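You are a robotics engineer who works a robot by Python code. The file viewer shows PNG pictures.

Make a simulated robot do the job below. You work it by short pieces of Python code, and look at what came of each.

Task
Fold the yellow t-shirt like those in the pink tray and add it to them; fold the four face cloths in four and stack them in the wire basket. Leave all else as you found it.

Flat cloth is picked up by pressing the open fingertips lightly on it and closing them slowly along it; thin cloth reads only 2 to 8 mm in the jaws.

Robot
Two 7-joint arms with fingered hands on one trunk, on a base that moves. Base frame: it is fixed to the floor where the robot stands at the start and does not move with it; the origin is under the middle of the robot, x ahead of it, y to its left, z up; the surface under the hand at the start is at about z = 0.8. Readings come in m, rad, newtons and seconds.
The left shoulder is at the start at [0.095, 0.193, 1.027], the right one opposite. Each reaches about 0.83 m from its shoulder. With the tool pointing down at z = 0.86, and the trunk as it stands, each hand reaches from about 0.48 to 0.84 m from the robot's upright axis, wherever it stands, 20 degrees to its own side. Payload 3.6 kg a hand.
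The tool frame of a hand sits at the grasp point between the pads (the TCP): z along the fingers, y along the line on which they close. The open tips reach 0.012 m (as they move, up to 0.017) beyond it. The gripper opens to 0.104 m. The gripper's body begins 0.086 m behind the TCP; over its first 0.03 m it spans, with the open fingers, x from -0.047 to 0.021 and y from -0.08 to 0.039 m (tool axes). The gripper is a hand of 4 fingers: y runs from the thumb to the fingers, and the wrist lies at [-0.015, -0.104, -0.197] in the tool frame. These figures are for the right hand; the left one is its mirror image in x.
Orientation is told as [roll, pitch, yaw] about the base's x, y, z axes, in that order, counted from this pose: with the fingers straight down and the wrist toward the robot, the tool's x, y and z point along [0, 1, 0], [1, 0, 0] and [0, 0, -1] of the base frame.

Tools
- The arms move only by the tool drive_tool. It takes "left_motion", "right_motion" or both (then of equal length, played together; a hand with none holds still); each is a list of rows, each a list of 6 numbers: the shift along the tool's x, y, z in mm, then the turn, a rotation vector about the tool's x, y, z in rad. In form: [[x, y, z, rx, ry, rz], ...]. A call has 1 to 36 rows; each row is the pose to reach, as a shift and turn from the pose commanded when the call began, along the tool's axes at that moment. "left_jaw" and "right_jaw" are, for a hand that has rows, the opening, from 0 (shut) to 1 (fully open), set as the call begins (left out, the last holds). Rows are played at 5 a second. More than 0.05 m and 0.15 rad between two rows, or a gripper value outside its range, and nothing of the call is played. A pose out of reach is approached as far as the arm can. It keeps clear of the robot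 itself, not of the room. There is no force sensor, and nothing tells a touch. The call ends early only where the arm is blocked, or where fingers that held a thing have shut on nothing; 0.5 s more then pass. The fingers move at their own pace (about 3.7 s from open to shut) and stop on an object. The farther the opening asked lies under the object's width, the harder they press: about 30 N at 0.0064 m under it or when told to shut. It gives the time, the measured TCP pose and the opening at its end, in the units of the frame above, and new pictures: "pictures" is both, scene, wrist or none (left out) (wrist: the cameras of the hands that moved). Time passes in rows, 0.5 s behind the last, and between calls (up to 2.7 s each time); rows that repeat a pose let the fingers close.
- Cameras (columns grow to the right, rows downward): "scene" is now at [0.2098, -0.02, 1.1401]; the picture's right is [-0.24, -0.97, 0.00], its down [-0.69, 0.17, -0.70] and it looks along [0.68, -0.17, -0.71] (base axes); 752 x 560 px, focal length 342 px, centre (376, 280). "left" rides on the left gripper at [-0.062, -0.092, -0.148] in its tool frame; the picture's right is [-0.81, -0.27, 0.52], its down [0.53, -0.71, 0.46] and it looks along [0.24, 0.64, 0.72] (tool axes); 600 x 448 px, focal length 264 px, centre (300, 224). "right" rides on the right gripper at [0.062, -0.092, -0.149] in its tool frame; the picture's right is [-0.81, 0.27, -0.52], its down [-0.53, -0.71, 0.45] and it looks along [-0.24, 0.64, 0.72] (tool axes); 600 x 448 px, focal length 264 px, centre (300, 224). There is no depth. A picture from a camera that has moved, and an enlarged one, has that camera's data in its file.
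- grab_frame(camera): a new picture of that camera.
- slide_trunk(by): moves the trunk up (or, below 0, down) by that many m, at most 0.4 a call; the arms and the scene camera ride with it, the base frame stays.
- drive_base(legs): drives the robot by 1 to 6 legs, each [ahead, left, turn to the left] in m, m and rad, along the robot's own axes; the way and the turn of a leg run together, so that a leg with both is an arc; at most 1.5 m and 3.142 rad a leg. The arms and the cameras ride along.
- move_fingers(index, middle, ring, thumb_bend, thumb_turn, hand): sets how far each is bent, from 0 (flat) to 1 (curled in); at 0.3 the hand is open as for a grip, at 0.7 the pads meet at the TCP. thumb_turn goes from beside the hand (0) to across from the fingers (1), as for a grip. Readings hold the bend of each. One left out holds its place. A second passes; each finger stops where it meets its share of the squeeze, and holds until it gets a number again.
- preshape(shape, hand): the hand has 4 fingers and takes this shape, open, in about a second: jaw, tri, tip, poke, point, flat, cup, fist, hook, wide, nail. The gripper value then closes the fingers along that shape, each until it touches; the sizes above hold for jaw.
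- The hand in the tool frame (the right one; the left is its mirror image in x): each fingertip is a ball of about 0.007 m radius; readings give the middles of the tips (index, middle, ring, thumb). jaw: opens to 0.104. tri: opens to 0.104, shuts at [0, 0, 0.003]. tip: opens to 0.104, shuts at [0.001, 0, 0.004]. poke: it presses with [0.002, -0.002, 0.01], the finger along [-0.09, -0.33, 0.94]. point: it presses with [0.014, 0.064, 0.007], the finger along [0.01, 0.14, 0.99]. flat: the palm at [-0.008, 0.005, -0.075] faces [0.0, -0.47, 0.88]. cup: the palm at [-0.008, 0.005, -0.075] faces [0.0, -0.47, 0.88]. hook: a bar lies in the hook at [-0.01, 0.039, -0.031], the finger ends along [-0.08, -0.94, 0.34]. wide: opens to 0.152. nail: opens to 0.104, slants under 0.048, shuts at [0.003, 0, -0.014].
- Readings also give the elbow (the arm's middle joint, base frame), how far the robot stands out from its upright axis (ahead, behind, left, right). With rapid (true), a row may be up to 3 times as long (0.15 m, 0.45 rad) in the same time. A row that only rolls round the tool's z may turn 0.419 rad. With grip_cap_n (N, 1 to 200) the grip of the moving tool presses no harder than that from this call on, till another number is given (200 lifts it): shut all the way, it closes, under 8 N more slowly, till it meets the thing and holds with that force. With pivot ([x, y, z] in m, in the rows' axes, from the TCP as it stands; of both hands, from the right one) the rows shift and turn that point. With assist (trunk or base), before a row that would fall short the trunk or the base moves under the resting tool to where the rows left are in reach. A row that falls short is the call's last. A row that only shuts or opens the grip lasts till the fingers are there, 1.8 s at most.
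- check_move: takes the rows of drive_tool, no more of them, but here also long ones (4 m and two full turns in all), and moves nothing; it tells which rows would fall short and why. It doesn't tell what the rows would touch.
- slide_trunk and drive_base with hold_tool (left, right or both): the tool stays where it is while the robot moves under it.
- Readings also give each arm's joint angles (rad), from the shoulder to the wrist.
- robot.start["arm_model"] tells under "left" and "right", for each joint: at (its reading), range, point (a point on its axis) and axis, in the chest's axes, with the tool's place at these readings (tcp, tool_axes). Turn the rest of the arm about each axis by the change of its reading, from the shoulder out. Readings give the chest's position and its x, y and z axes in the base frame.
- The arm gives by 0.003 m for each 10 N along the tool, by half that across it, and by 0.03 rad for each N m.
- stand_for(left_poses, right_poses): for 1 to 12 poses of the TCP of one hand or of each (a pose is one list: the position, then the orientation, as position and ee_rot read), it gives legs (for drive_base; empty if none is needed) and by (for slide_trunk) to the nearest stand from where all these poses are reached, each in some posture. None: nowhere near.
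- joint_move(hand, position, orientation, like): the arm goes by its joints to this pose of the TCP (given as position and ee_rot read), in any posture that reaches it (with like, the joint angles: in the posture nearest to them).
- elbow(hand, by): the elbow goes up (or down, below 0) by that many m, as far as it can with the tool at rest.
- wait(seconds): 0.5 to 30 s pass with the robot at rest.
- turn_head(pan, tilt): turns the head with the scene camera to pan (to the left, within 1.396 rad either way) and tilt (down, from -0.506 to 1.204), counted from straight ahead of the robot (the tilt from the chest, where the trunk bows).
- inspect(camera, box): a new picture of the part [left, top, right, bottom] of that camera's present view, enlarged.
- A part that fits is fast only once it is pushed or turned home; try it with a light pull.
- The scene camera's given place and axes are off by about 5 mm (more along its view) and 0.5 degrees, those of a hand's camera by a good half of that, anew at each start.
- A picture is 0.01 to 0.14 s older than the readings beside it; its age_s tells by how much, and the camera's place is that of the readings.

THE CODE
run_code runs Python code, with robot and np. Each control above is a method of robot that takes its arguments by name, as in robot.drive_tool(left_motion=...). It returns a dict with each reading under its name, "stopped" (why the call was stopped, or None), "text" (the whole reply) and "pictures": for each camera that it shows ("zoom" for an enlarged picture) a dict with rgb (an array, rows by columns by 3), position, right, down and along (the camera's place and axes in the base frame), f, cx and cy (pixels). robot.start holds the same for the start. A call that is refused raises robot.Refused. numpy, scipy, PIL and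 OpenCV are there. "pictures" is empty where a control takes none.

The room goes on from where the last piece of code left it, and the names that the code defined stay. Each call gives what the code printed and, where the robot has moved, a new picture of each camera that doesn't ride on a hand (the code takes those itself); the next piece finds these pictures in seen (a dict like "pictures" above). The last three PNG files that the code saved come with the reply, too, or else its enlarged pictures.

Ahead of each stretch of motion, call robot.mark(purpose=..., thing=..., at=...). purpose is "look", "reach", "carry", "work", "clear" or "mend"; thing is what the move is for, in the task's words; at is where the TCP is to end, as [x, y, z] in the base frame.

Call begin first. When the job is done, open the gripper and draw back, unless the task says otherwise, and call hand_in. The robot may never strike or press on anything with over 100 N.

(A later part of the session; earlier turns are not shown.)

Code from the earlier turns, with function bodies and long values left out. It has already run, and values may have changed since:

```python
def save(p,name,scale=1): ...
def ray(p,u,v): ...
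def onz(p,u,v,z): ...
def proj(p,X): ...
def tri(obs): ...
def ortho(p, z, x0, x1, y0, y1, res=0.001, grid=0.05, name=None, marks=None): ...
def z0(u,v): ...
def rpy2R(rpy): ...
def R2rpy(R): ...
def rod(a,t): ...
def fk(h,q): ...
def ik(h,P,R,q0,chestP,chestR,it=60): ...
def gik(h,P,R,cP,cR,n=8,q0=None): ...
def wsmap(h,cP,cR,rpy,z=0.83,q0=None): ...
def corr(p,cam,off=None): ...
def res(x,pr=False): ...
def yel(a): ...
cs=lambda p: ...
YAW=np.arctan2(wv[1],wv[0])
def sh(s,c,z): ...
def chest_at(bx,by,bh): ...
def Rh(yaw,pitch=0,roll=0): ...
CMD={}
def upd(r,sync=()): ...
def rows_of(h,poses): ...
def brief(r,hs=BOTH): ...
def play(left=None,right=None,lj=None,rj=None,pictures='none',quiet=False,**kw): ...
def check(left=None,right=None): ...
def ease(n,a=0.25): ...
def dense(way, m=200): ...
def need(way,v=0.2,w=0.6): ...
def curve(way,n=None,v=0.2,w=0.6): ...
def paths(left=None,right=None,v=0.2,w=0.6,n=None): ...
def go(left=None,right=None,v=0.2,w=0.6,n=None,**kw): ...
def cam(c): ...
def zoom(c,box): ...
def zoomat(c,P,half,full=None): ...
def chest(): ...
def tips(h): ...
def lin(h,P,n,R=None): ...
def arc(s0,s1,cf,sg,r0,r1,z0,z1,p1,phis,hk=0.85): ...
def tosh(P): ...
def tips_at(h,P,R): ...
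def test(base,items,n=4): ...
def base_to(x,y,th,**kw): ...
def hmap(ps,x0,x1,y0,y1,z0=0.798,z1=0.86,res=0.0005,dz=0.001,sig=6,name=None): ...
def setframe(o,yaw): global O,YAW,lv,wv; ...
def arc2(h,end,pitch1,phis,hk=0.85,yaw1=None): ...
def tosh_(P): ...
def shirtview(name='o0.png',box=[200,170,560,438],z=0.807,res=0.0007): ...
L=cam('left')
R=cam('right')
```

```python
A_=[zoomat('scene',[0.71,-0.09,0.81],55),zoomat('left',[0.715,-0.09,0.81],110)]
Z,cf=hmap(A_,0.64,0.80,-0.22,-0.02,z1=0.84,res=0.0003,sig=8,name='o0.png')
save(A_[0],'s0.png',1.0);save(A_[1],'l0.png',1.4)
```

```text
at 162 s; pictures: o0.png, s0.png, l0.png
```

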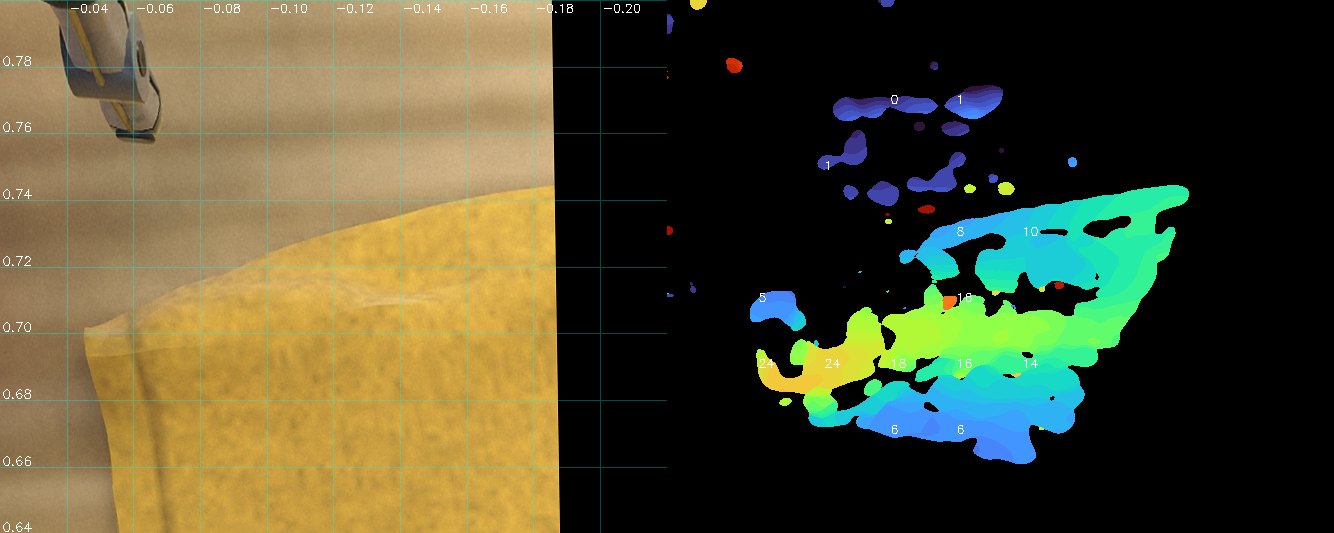

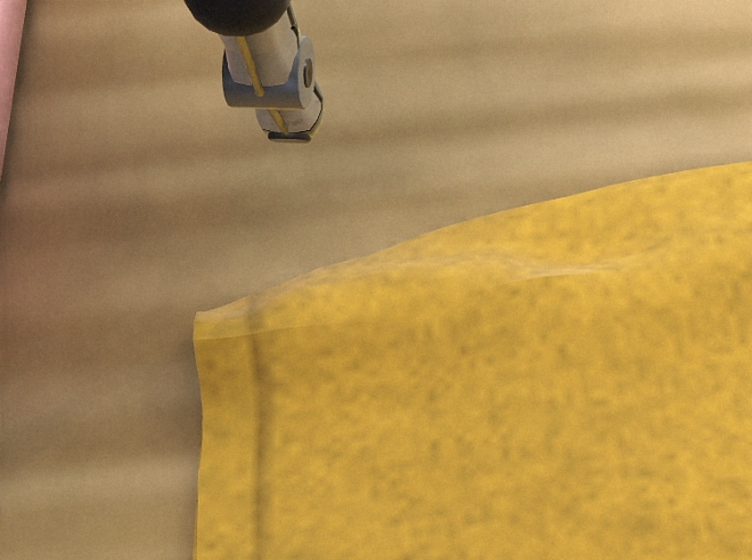

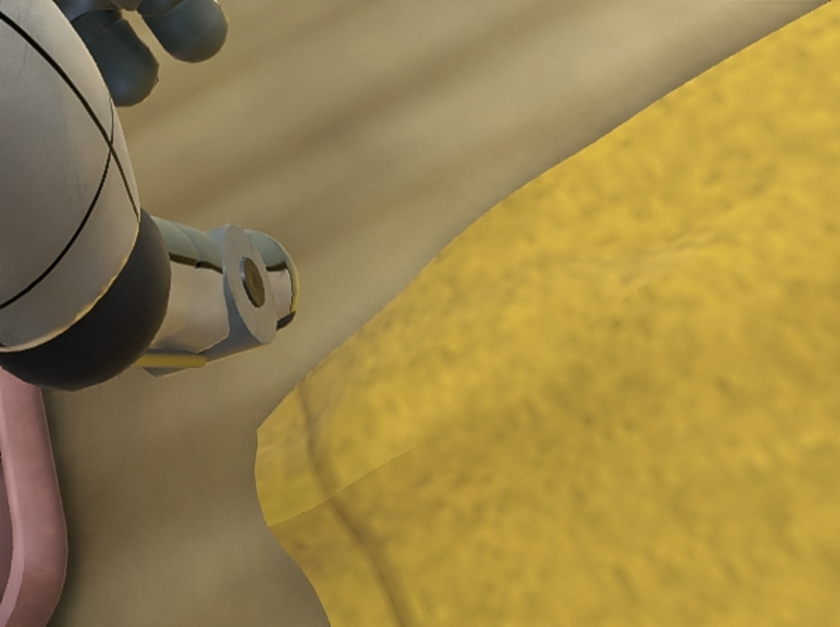

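```python
robot.mark(purpose='mend', thing='far hem corner of the yellow t-shirt', at=[0.694,-0.075,0.817])
G=np.array([0.695,-0.074])
r=go(left=[([*G,0.855],Rh(YAW)),([*G,0.8185],Rh(YAW))],right=[(sh(.325,.21,.87),Rh(YAW)),(sh(.322,.212,.85),Rh(YAW))],v=0.1,quiet=True)
r=play(left=[CMD['left']]*8,lj=0,quiet=True)
r=go(left=[([*(G+[0.002,0]),0.848],Rh(YAW,-0.1))],v=0.08)
save(zoomat('scene',[0.70,-0.09,0.82],70),'s0.png',1.0);save(cam('left'),'l0.png',1.4);save(zoomat('right',[0.71,-0.09,0.82],70),'r0.png',1.2)
```

```text
["left joints allow a turn about the tool's z of: [0.698, -2.618]", "right joints allow a turn about the tool's z of: [1.571, -1.222]"]
["left joints allow a turn about the tool's z of: [0.698, -2.618]"]
left [0.6963, -0.0748, 0.8477] [0.0, -0.101, 0.106] w 0.0 err mm [-0.7 -0.8 -0.3] q [1.68, 0.74, -1.65, 1.92, 0.45, -1.2, 1.47] el [0.428, 0.169, 1.101]
["left joints allow a turn about the tool's z of: [0.873, -2.094]"]
at 168 s; pictures: scene, s0.png, l0.png, r0.png
```

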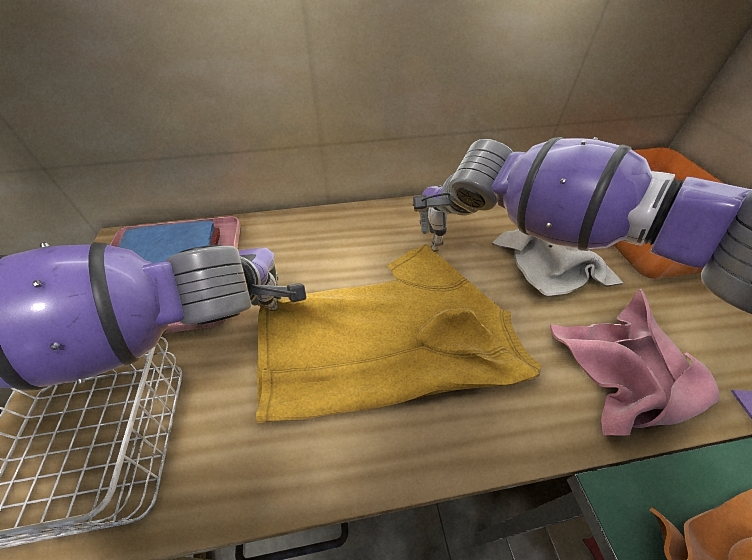

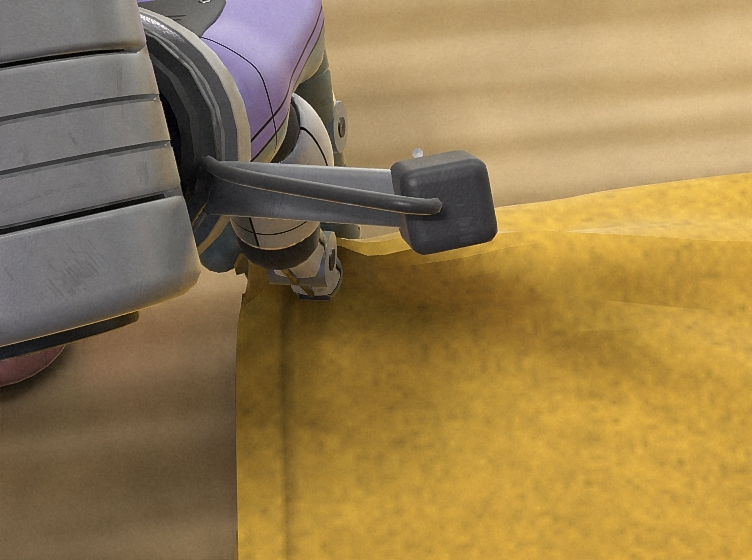

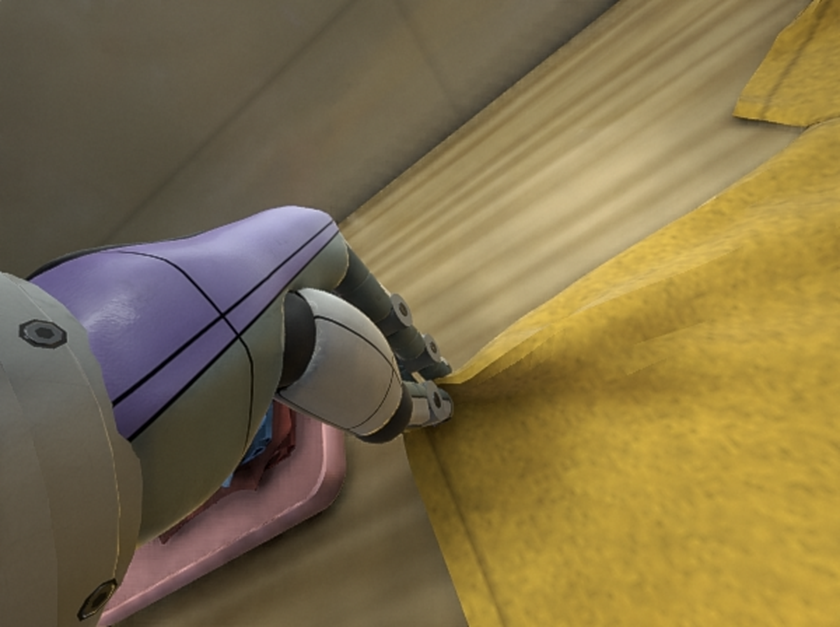

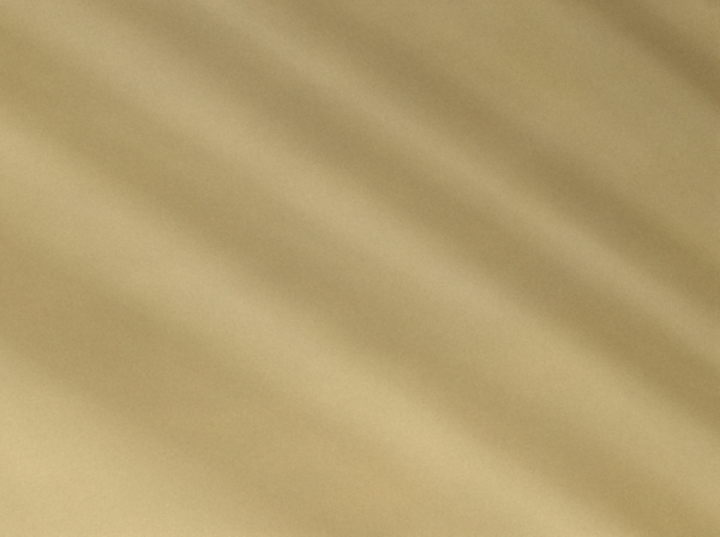

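```python
r=go(left=[([0.712,-0.073,0.84],Rh(YAW,-0.4)),([0.712,-0.073,0.826],Rh(YAW,-0.45))],v=0.06,quiet=True)
a=curve([CMD['left'],([0.718,-0.072,0.835],Rh(YAW,-0.25))],6)
a+=curve([a[-1],([0.728,-0.072,0.865],Rh(YAW,0))],3)
r=play(left=a,lj=0.33)
zs=shirtview(box=[190,200,570,483]);save(cam('left'),'l0.png',1.4)
```

```text
["left joints allow a turn about the tool's z of: [5.934, -1.92]"]
left [0.727, -0.0732, 0.8644] [0.002, 0.002, 0.108] w 0.0351 err mm [-1.  -1.2 -0.6] q [1.78, 0.67, -1.64, 1.75, 0.7, -1.15, 1.32] el [0.449, 0.154, 1.122]
["left joints allow a turn about the tool's z of: [2.269, -2.269]"]
at 172 s; pictures: scene, o0.png, l0.png
```

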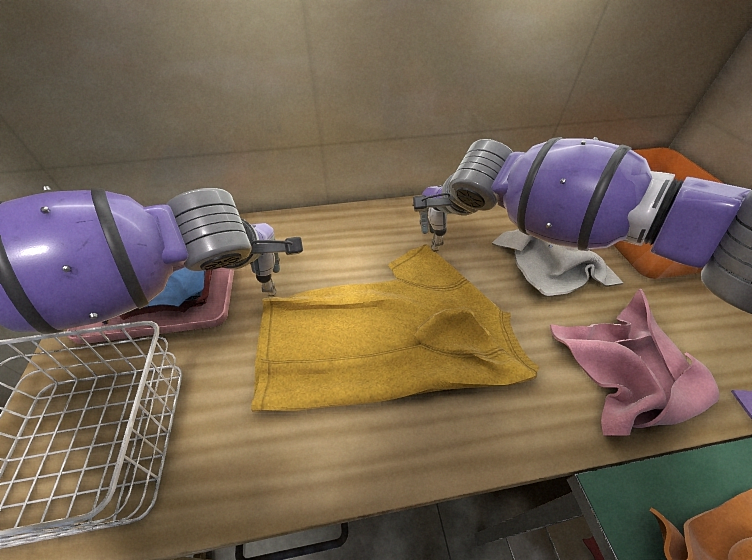

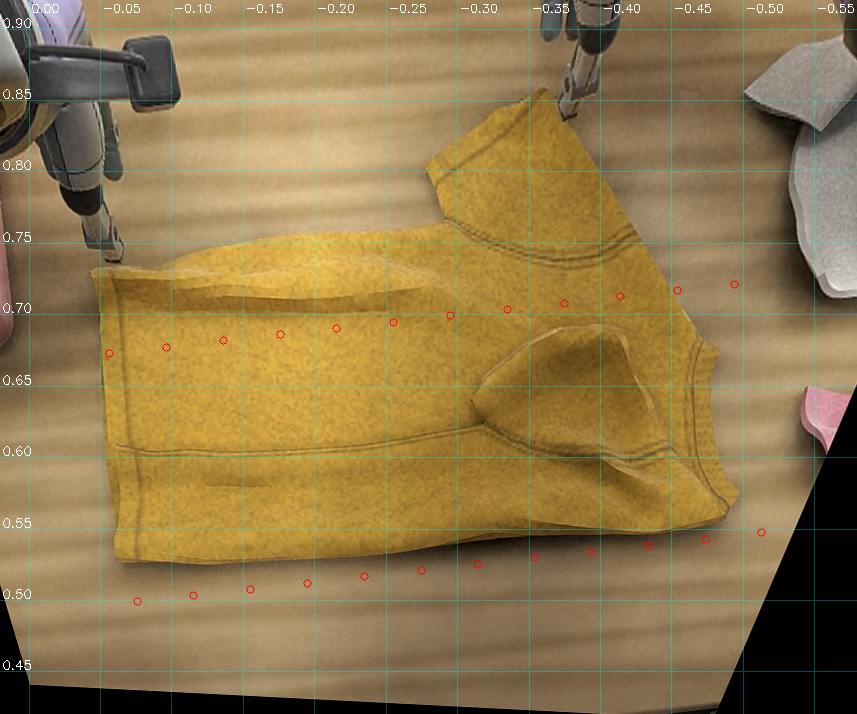

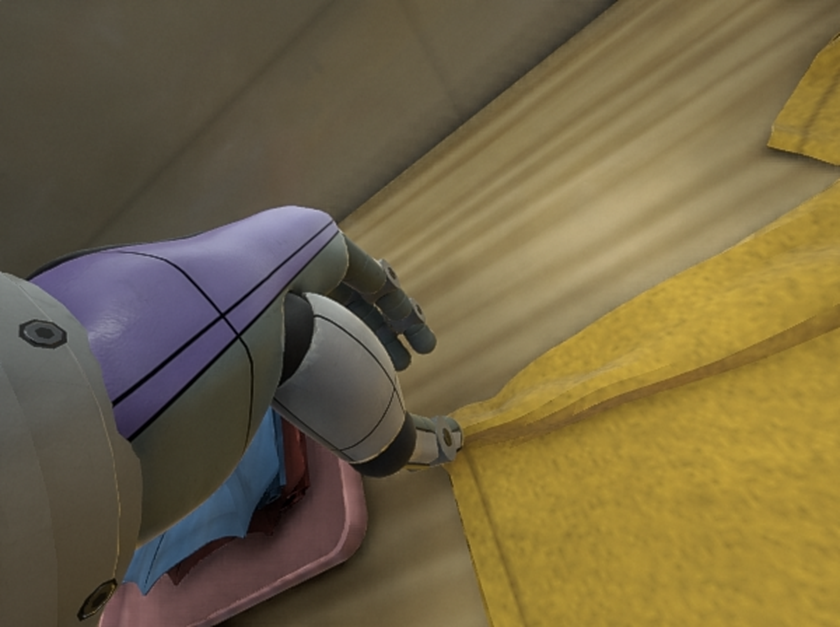

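```python
A_=[zoomat('scene',[0.73,-0.11,0.81],55),zoomat('left',[0.735,-0.11,0.81],130)]
Z,cf=hmap(A_,0.66,0.80,-0.24,-0.02,z1=0.84,res=0.0003,sig=8,name='o0.png')
save(A_[0],'s0.png',1.0);save(A_[1],'l0.png',1.4)
for y in(-0.06,-0.08,-0.1,-0.13,-0.16):
    j=int((-0.02-y)/0.0003);print(y,[(round(0.80-(i+.5)*0.0003,3),int((Z[i,j]-0.8)*1000)) for i in range(130,380,17) if cf[i,j]>0.4])
```

```text
-0.06 [(0.73, 14), (0.705, 0), (0.7, 0), (0.695, 2), (0.689, 5)]
-0.08 [(0.756, 5), (0.735, 5), (0.72, 15), (0.715, 26), (0.71, 26), (0.7, 6), (0.695, 5), (0.689, 5)]
-0.1 [(0.761, 1), (0.735, 8), (0.72, 19), (0.71, 26), (0.705, 9), (0.7, 6), (0.695, 5), (0.689, 5)]
-0.13 [(0.746, 11), (0.74, 12), (0.735, 12), (0.73, 12), (0.725, 13), (0.72, 8), (0.715, 5), (0.71, 23), (0.705, 18), (0.7, 6), (0.695, 5), (0.689, 5)]
-0.16 [(0.751, 6), (0.74, 14), (0.735, 14), (0.73, 13), (0.725, 14), (0.72, 16), (0.715, 3), (0.71, 21), (0.705, 17), (0.7, 6), (0.695, 5), (0.689, 5)]
at 172 s; pictures: o0.png, s0.png, l0.png
```

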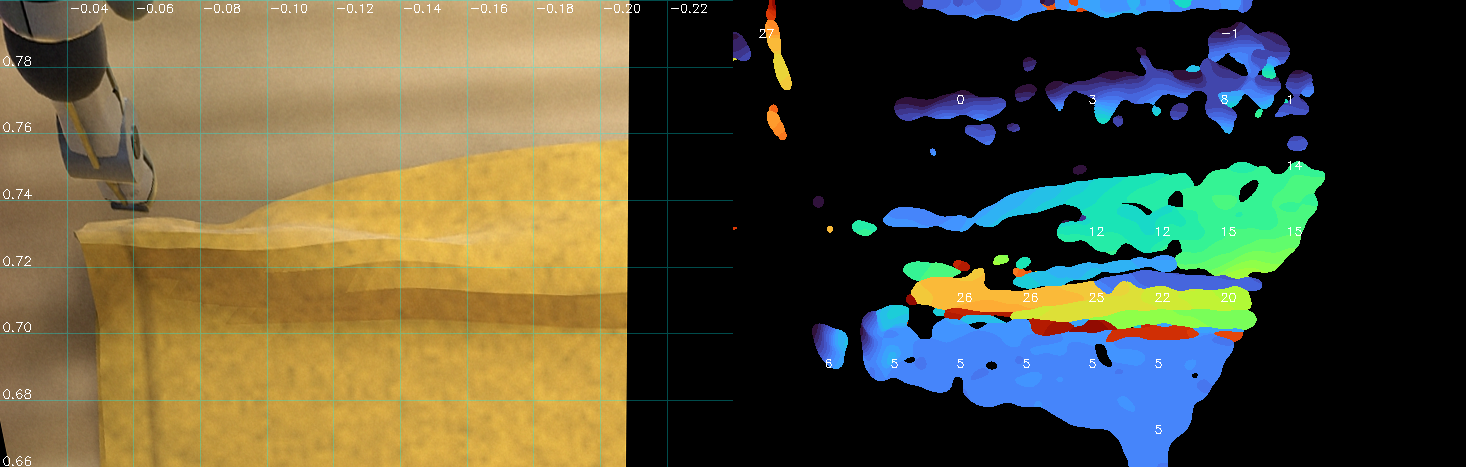

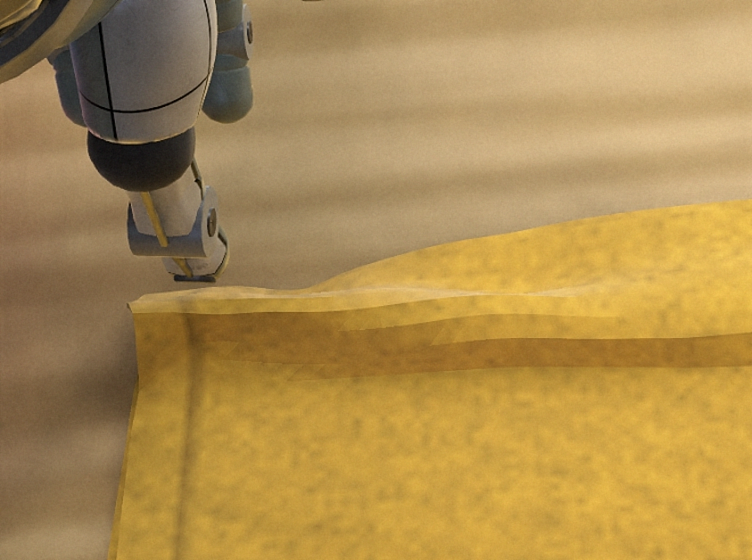

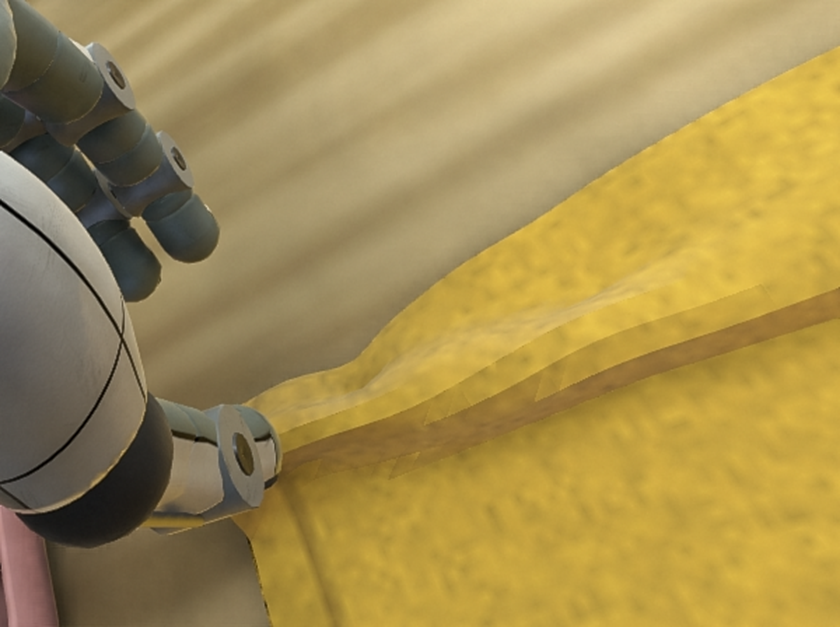

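```python
setframe([0.613,-0.052],0.045)
robot.mark(purpose='reach', thing='far side of the yellow t-shirt', at=[0.742,-0.113,0.812])
GL=np.array([0.744,-0.113]);GR=np.array([0.827,-0.357]);yl=0.15;yr=0.2
r=go(left=[([*GL,0.845],Rh(yl)),([*GL,0.812],Rh(yl))],right=[([*GR,0.835],Rh(yr)),([*GR,0.8118],Rh(yr))],v=0.07,lj=0.25)
save(zoom('left',[220,200,420,350]),'l1.png',1.2)
u=lambda y:np.array([np.cos(y),np.sin(y)])
a=lin('left',[*(GL-0.011*u(yl)),0.812],5);b=lin('right',[*(GR-0.015*u(yr)),0.8118],6)
r=play(left=a+a[-1:]*3,right=b+b[-1:]*2,lj=0,rj=0,grip_cap_n=8)
save(zoom('left',[220,200,420,350]),'l0.png',1.2);save(zoom('right',[170,190,370,340]),'r0.png',1.2)
```

```text
left [0.743, -0.1139, 0.8133] [0.0, 0.0, 0.152] w 0.0265 err mm [-1.  -0.9  1.3] q [1.69, 0.49, -1.67, 1.56, 0.61, -1.13, 1.41] el [0.471, 0.107, 1.091]
right [0.8266, -0.3569, 0.8138] [0.002, -0.002, 0.197] w 0.0339 err mm [-0.4  0.1  2. ] q [1.65, 0.66, -1.53, 1.32, 0.84, -0.81, 0.83] el [0.511, -0.568, 1.092]
["left joints allow a turn about the tool's z of: [0.698, -1.571]", "right joints allow a turn about the tool's z of: [1.571, -0.349]"]
left [0.732, -0.1156, 0.8136] [0.0, 0.0, 0.152] w 0.0 err mm [-1.1 -1.   1.6] q [1.68, 0.51, -1.67, 1.61, 0.59, -1.16, 1.44] el [0.467, 0.112, 1.09]
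right [0.8121, -0.3593, 0.8146] [0.002, -0.002, 0.199] w 0.0 err mm [-0.2  0.7  2.8] q [1.65, 0.7, -1.55, 1.4, 0.81, -0.82, 0.89] el [0.506, -0.579, 1.095]
["left joints allow a turn about the tool's z of: [0.873, -1.745]", "right joints allow a turn about the tool's z of: [1.745, -0.349]"]
at 176 s; pictures: scene, l1.png, l0.png, r0.png
```

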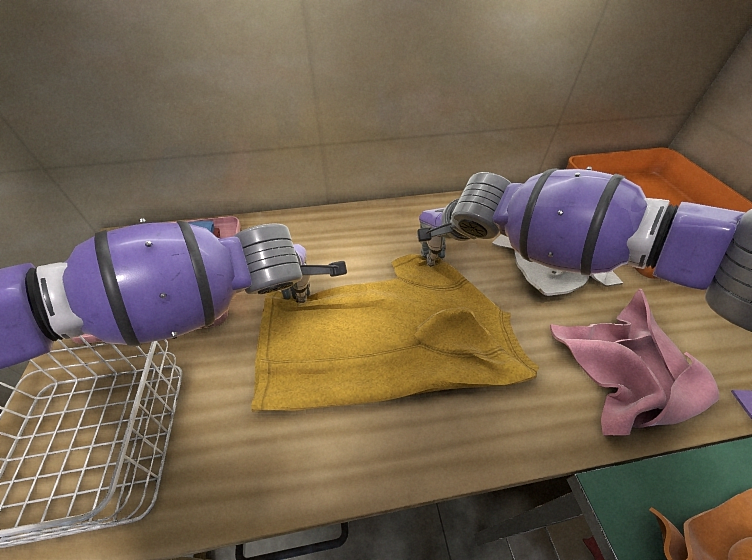

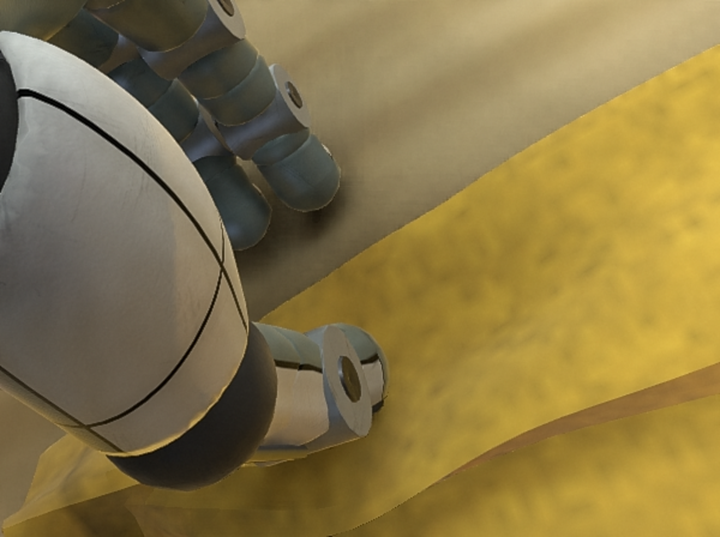

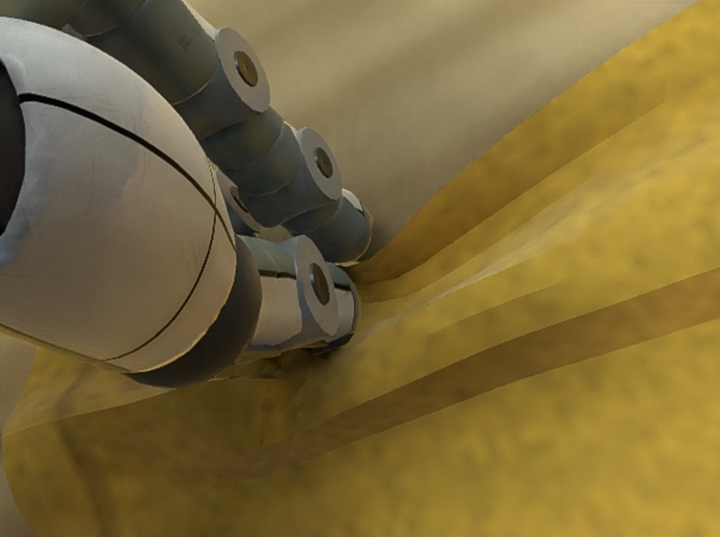

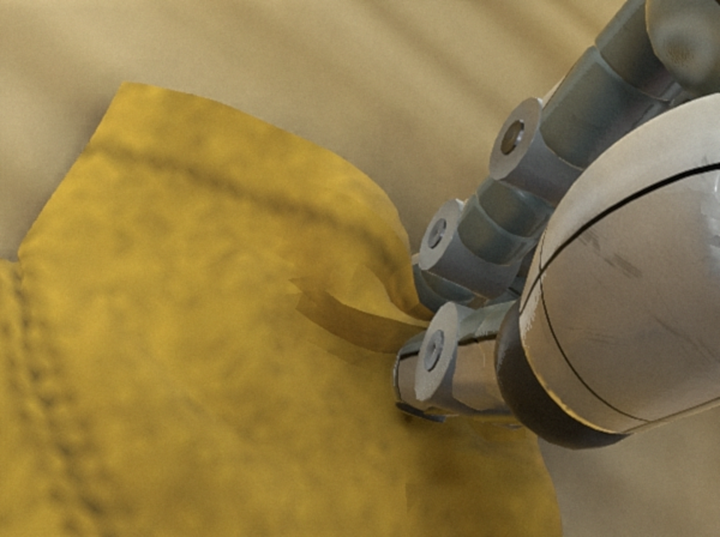

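```python
robot.mark(purpose='work', thing='yellow t-shirt', at=[0.631,-0.372,0.835])
pp=paths(left=[([0.738,-0.113,0.828],Rh(.13,0.05)),([0.725,-0.112,0.848],Rh(.1,-0.05)),([0.703,-0.112,0.856],Rh(.07,-0.18))],right=[([0.805,-0.361,0.85],Rh(.17,-0.05)),([0.772,-0.365,0.885],Rh(.1,-0.15)),([0.718,-0.368,0.898],Rh(.03,-0.3))],v=0.1)
r=play(**pp)
save(cam('left'),'l0.png',1.4);save(cam('right'),'r0.png',1.4);save(zoom('scene',[210,220,570,488]),'s0.png',1.3)
```

```text
left [0.7022, -0.1131, 0.8559] [-0.002, -0.176, 0.07] w 0.0 err mm [-0.8 -1.1 -0.1] q [1.7, 0.65, -1.69, 1.92, 0.36, -1.24, 1.54] el [0.446, 0.148, 1.099]
right [0.7174, -0.3686, 0.8988] [0.005, -0.297, 0.033] w 0.0 err mm [-0.6 -0.6  0.8] q [1.55, 1.0, -1.48, 2.14, 0.24, -1.22, 1.47] el [0.447, -0.652, 1.103]
["left joints allow a turn about the tool's z of: [1.047, -1.92]", "right joints allow a turn about the tool's z of: [1.745, -0.873]"]
at 179 s; pictures: scene, l0.png, r0.png, s0.png
```

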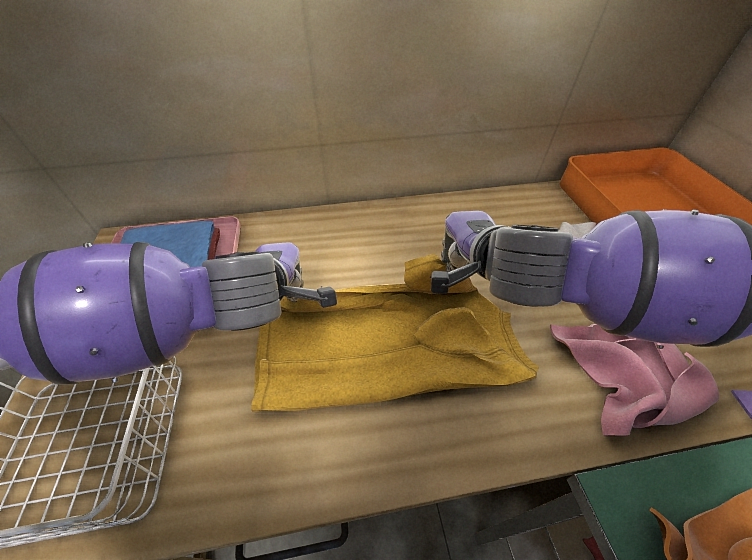

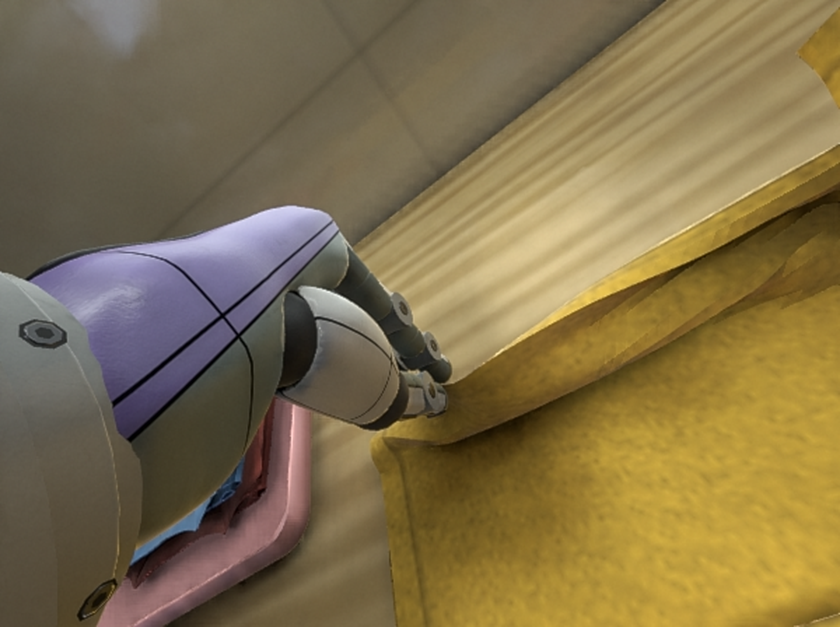

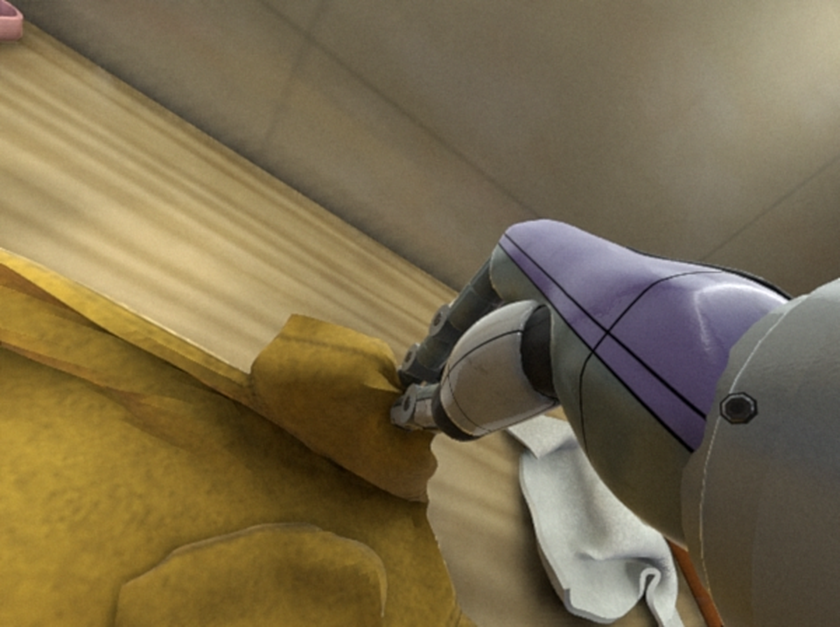

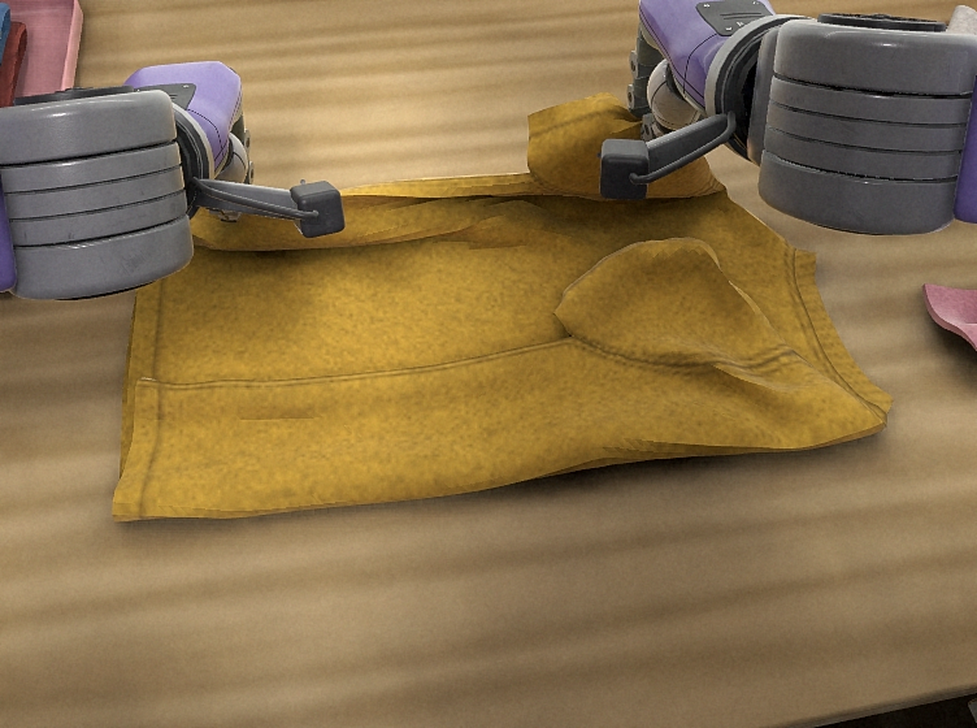

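```python
pp=paths(left=[([0.675,-0.112,0.85],Rh(.05,-0.3)),([0.650,-0.112,0.826],Rh(.03,-0.45))],right=[([0.67,-0.371,0.883],Rh(-.03,-0.45)),([0.635,-0.373,0.838],Rh(-.1,-0.6))],v=0.1)
check(**pp)
r=play(**pp)
zs=shirtview(box=[190,200,570,483]);save(cam('left'),'l0.png',1.4);save(cam('right'),'r0.png',1.4)
```

```text
check: every row is in reach
left fingertips at the last pose, as now bent (base frame): [[0.657, -0.12, 0.824], [0.65, -0.101, 0.824], [0.648, -0.085, 0.826], [0.645, -0.112, 0.82]]
right fingertips at the last pose, as now bent (base frame): [[0.641, -0.368, 0.837], [0.639, -0.385, 0.837], [0.632, -0.4, 0.838], [0.628, -0.374, 0.829]]
left [0.6489, -0.1126, 0.8262] [0.002, -0.45, 0.03] w 0.0 err mm [-1.1 -0.6  0.2] q [1.49, 0.72, -1.82, 2.1, -0.24, -1.35, 1.77] el [0.408, 0.163, 1.054]
right [0.6341, -0.373, 0.8386] [0.005, -0.602, -0.105] w 0.0 err mm [-0.9  0.   0.6] q [1.21, 0.93, -1.68, 2.24, -0.55, -1.57, 1.84] el [0.413, -0.642, 1.034]
["left joints allow a turn about the tool's z of: [1.745, -2.094]", "right joints allow a turn about the tool's z of: [2.269, -1.92]"]
at 181 s; pictures: scene, o0.png, l0.png, r0.png
```

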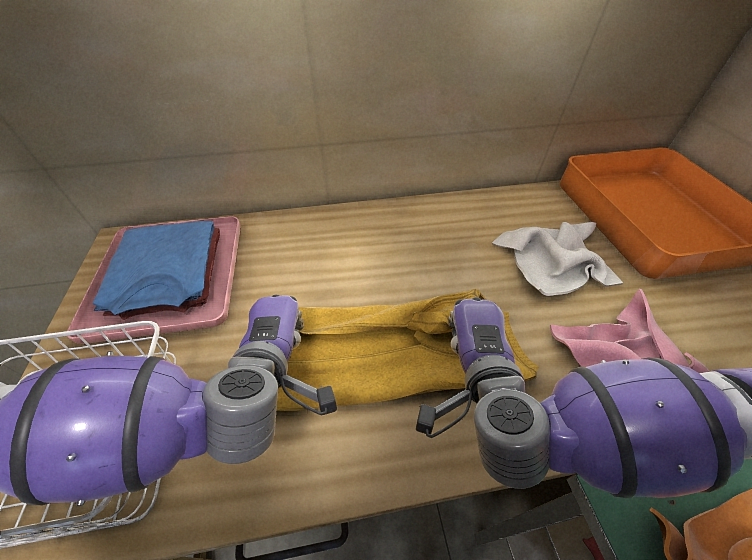

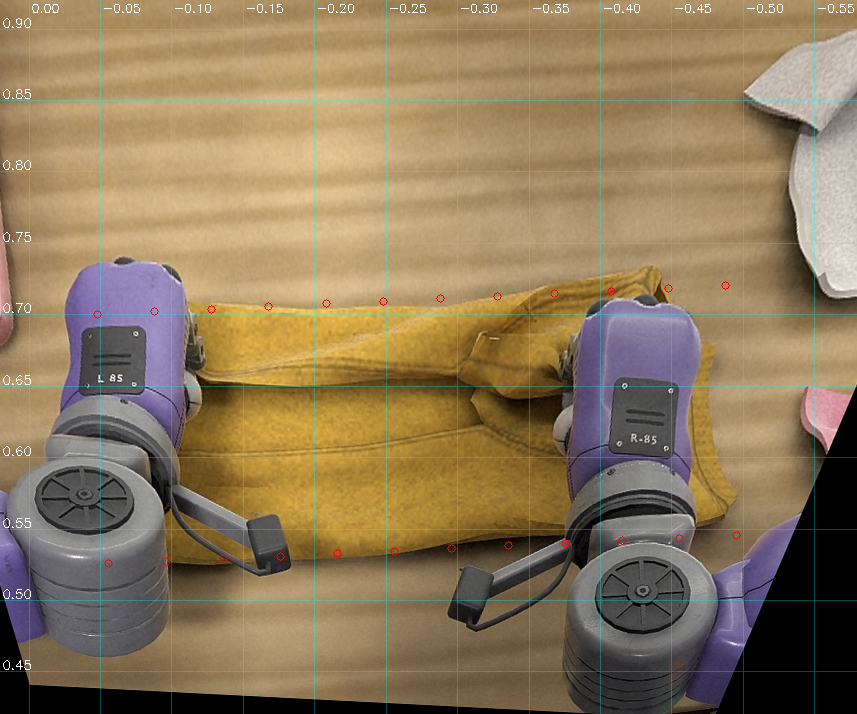

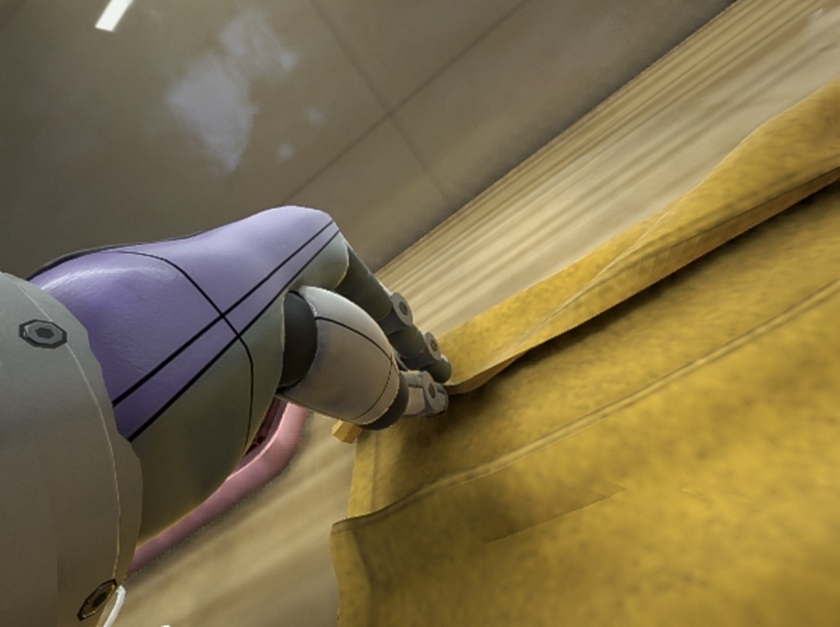

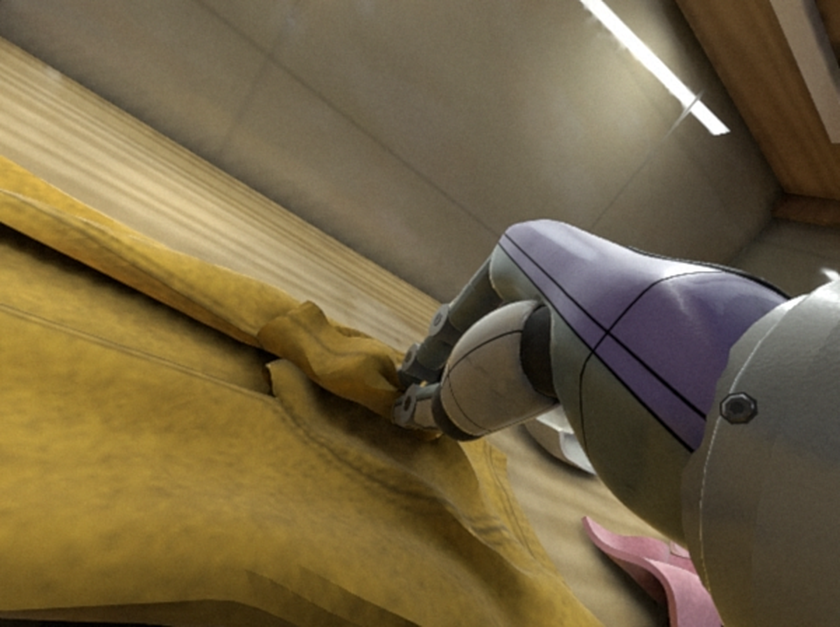

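```python
r=go(left=[([0.643,-0.112,0.825],Rh(.03,-0.45))],right=[([0.617,-0.378,0.836],Rh(-.1,-0.6))],v=0.05,quiet=True)
robot.mark(purpose='clear', thing='yellow t-shirt', at=[0.58,-0.38,0.89])
a=curve([CMD['left'],([0.635,-0.112,0.834],Rh(.03,-.15))],6);b=curve([CMD['right'],([0.609,-0.378,0.846],Rh(-.1,-.15))],6)
a+=curve([a[-1],([0.612,-0.112,0.84],Rh(.03,0.05)),([0.60,-0.11,0.89],Rh(.03,.1))],7)
b+=curve([b[-1],([0.575,-0.378,0.848],Rh(-.1,.1)),([0.555,-0.378,0.86],Rh(-.1,.15)),([0.555,-0.385,0.90],Rh(0,.2))],7)
t=check(left=a,right=b)
if 'short' not in t:
    r=play(left=a,right=b,lj=.33,rj=.33)
    zs=shirtview(box=[190,200,570,483]);save(cam('left'),'l0.png',1.4);save(cam('right'),'r0.png',1.4)
```

```text
["left joints allow a turn about the tool's z of: [1.745, -1.047]", "right joints allow a turn about the tool's z of: [2.269, -1.92]"]
check: every row is in reach
left fingertips at the last pose, as now bent (base frame): [[0.605, -0.118, 0.885], [0.598, -0.1, 0.887], [0.598, -0.084, 0.89], [0.593, -0.11, 0.887]]
right fingertips at the last pose, as now bent (base frame): [[0.557, -0.379, 0.895], [0.557, -0.396, 0.895], [0.554, -0.412, 0.9], [0.544, -0.386, 0.898]]
left [0.599, -0.1106, 0.8897] [0.002, 0.099, 0.03] w 0.0343 err mm [-1.  -0.6 -0.3] q [1.78, 0.76, -1.64, 2.22, 0.74, -1.41, 1.47] el [0.43, 0.177, 1.129]
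right [0.5546, -0.3852, 0.9007] [0.003, 0.197, -0.002] w 0.0331 err mm [-0.4 -0.2  0.7] q [1.54, 1.14, -1.36, 2.47, 0.82, -1.5, 1.43] el [0.417, -0.681, 1.122]
["left joints allow a turn about the tool's z of: [4.014, -1.745]", "right joints allow a turn about the tool's z of: [1.396, -4.363]"]
at 185 s; pictures: scene, o0.png, l0.png, r0.png
```

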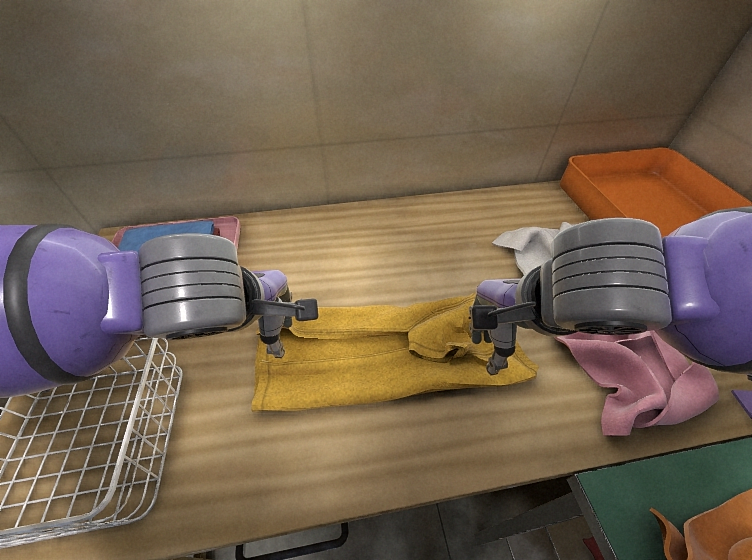

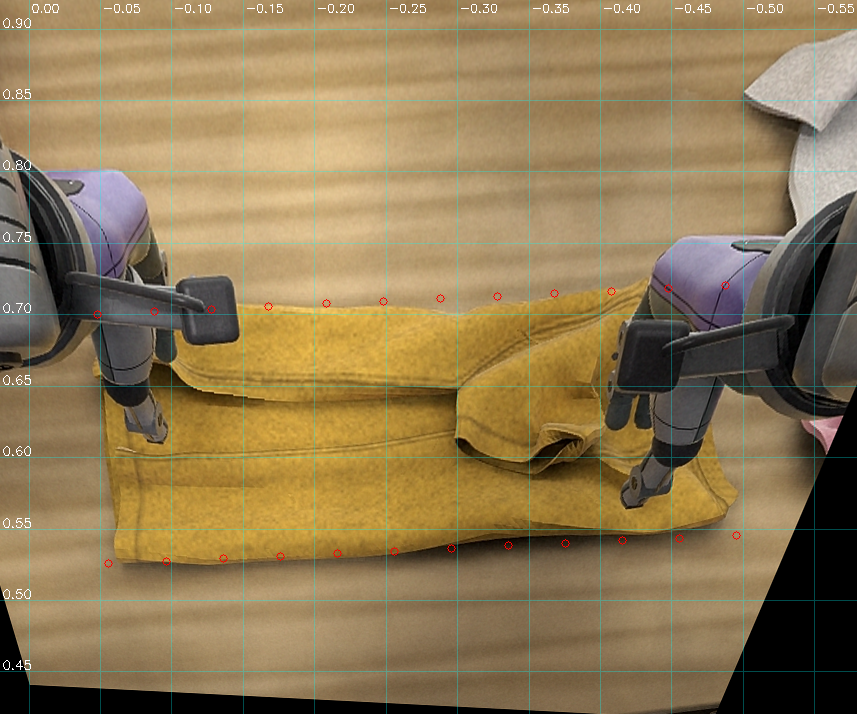

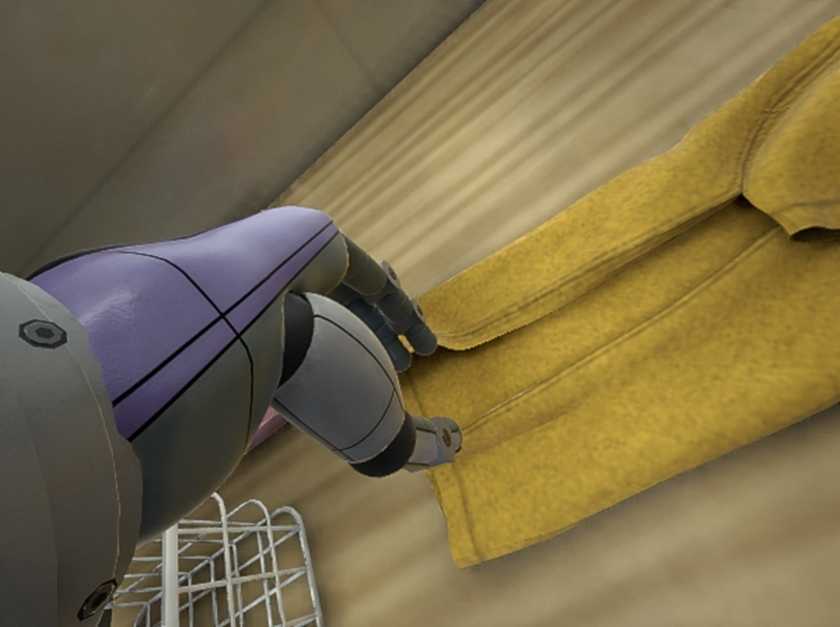

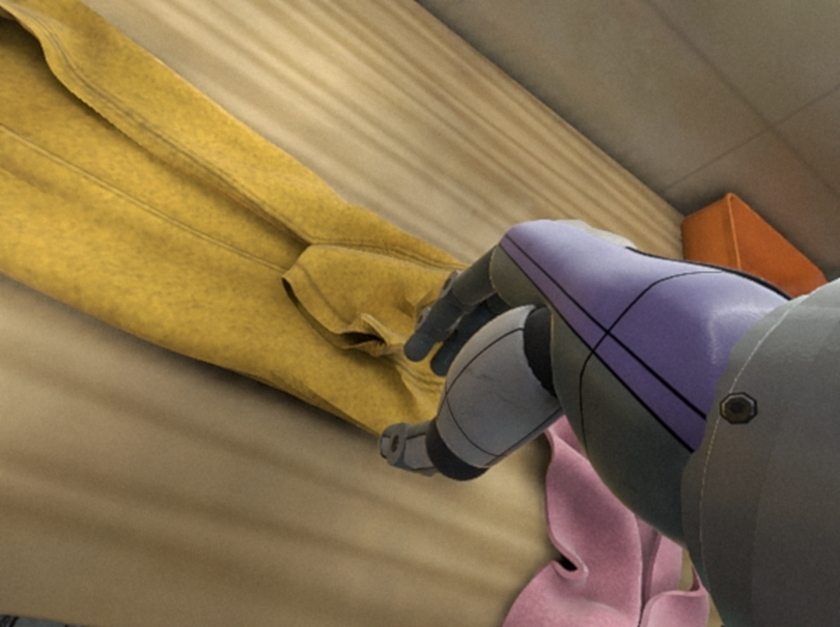

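```python
setframe([0.614,-0.052],0.07)
YR=YAW+np.pi/2;YL=YAW-np.pi/2
robot.mark(purpose='reach', thing='hem corners of the yellow t-shirt', at=sh(.022,-.062,.812).round(3).tolist())
pp=paths(left=[(sh(.02,-.05,.885),Rh(-0.8)),(sh(.022,-.064,.86),Rh(YL))],right=[(sh(.22,.03,.905),Rh(0.8,.05)),(sh(.06,.058,.885),Rh(YR-.15)),(sh(.022,.060,.86),Rh(YR))])
def foldX(ph):
    A=[(sh(.03+.375*(1-np.cos(p))/2,-.064,.814+.012*p/np.pi+0.165*np.sin(p)),Rh(YL,0.5*p/np.pi)) for p in ph]
    B=[(sh(.03+.365*(1-np.cos(p))/2,.060,.814+.012*p/np.pi+0.165*np.sin(p)),Rh(YR,-0.5*p/np.pi)) for p in ph]
    return A,B
A,B=foldX(np.linspace(0,np.pi,16))
t=check(left=pp['left']+A,right=pp['right']+B)
if 'short' not in t:
    r=play(**pp)
    zs=shirtview(box=[190,200,570,483]);save(cam('left'),'l0.png',1.4);save(cam('right'),'r0.png',1.4)
```

```text
check: left hand would fall short: row 33, 34 (row 33: joint 2 at its end (1 is at the shoulder); short by 0.025 m and 0.017 rad; no clear posture reaches the last pose from here; it does with the base -0.071 m ahead and -0.071 to the left and the trunk moved by -0.15; with assist the robot looks for a place from which the rows are in reach)
left fingertips at the last pose, as now bent (base frame): [[0.573, -0.48, 0.811], [0.59, -0.479, 0.811], [0.606, -0.481, 0.814], [0.576, -0.437, 0.836]]
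right fingertips at the last pose, as now bent (base frame): [[0.693, -0.419, 0.834], [0.71, -0.417, 0.835], [0.726, -0.419, 0.838], [0.702, -0.462, 0.812]]
at 185 s; pictures: scene
```

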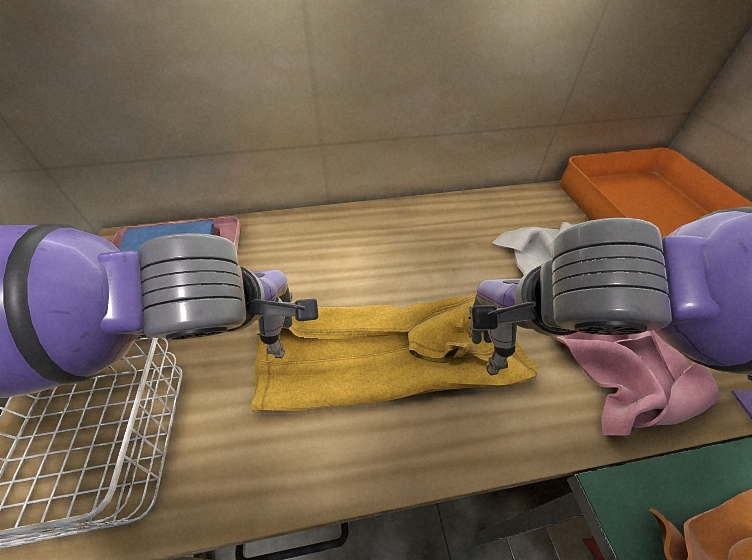

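```python
def foldX(ph,pl,yl1):
    A=[(sh(.03+.375*(1-np.cos(p))/2,-.064,.814+.012*p/np.pi+0.165*np.sin(p)),Rh(YL+yl1*p/np.pi,pl*p/np.pi)) for p in ph]
    B=[(sh(.03+.365*(1-np.cos(p))/2,.060,.814+.012*p/np.pi+0.165*np.sin(p)),Rh(YR,-0.5*p/np.pi)) for p in ph]
    return A,B
for pl,y1 in [(0.35,0),(0.25,0),(0.3,0.3),(0.1,0)]:
    A,B=foldX(np.linspace(0,np.pi,16),pl,y1)
    A+=[(sh(.45,-.064,.84),Rh(YL+y1,0))];B+=[(sh(.45,.06,.84),Rh(YR,0.1))]
    print(pl,y1,end=' ');t=robot.check_move(left_motion=rows_of('left',pp['left']+A),right_motion=rows_of('right',pp['right']+B))['text'];print(t.split('\n')[0])
```

```text
0.35 0 every row is in reach
0.25 0 every row is in reach
0.3 0.3 every row is in reach
0.1 0 every row is in reach
at 185 s; pictures: scene
```

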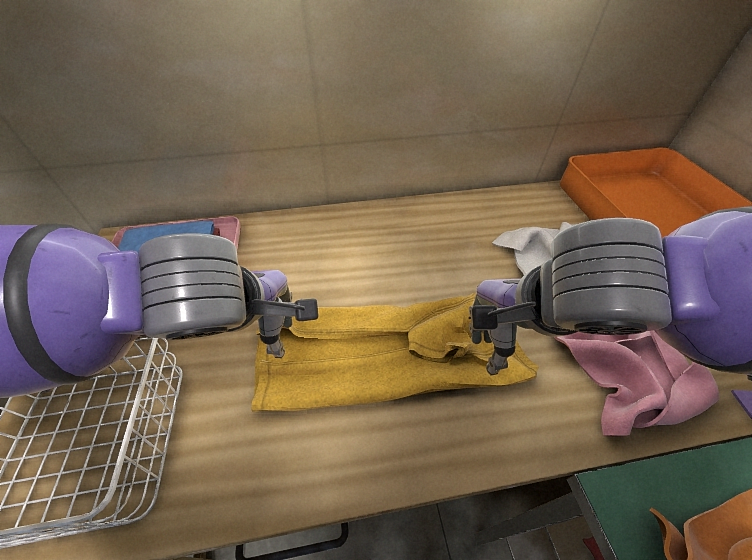

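```python
r=play(**pp)
zs=shirtview(box=[190,200,570,483]);L=cam('left');R=cam('right');save(L,'l0.png',1.4);save(R,'r0.png',1.4)
```

```text
left [0.5504, -0.0788, 0.8599] [0.003, -0.002, -1.499] w 0.0343 err mm [-1.3 -0.4 -0.1] q [1.88, 1.02, -1.83, 2.0, 1.82, -0.75, -0.85] el [0.372, 0.227, 1.153]
right [0.6748, -0.0693, 0.8612] [0.0, 0.003, 1.641] w 0.0331 err mm [-0.6  0.4  1.2] q [1.67, 0.16, -1.41, 1.2, 1.57, -0.98, -0.65] el [0.545, -0.417, 1.082]
["left joints allow a turn about the tool's z of: [1.571, -2.967]", "right joints allow a turn about the tool's z of: [1.222, -0.698]"]
at 189 s; pictures: scene, o0.png, l0.png, r0.png
```

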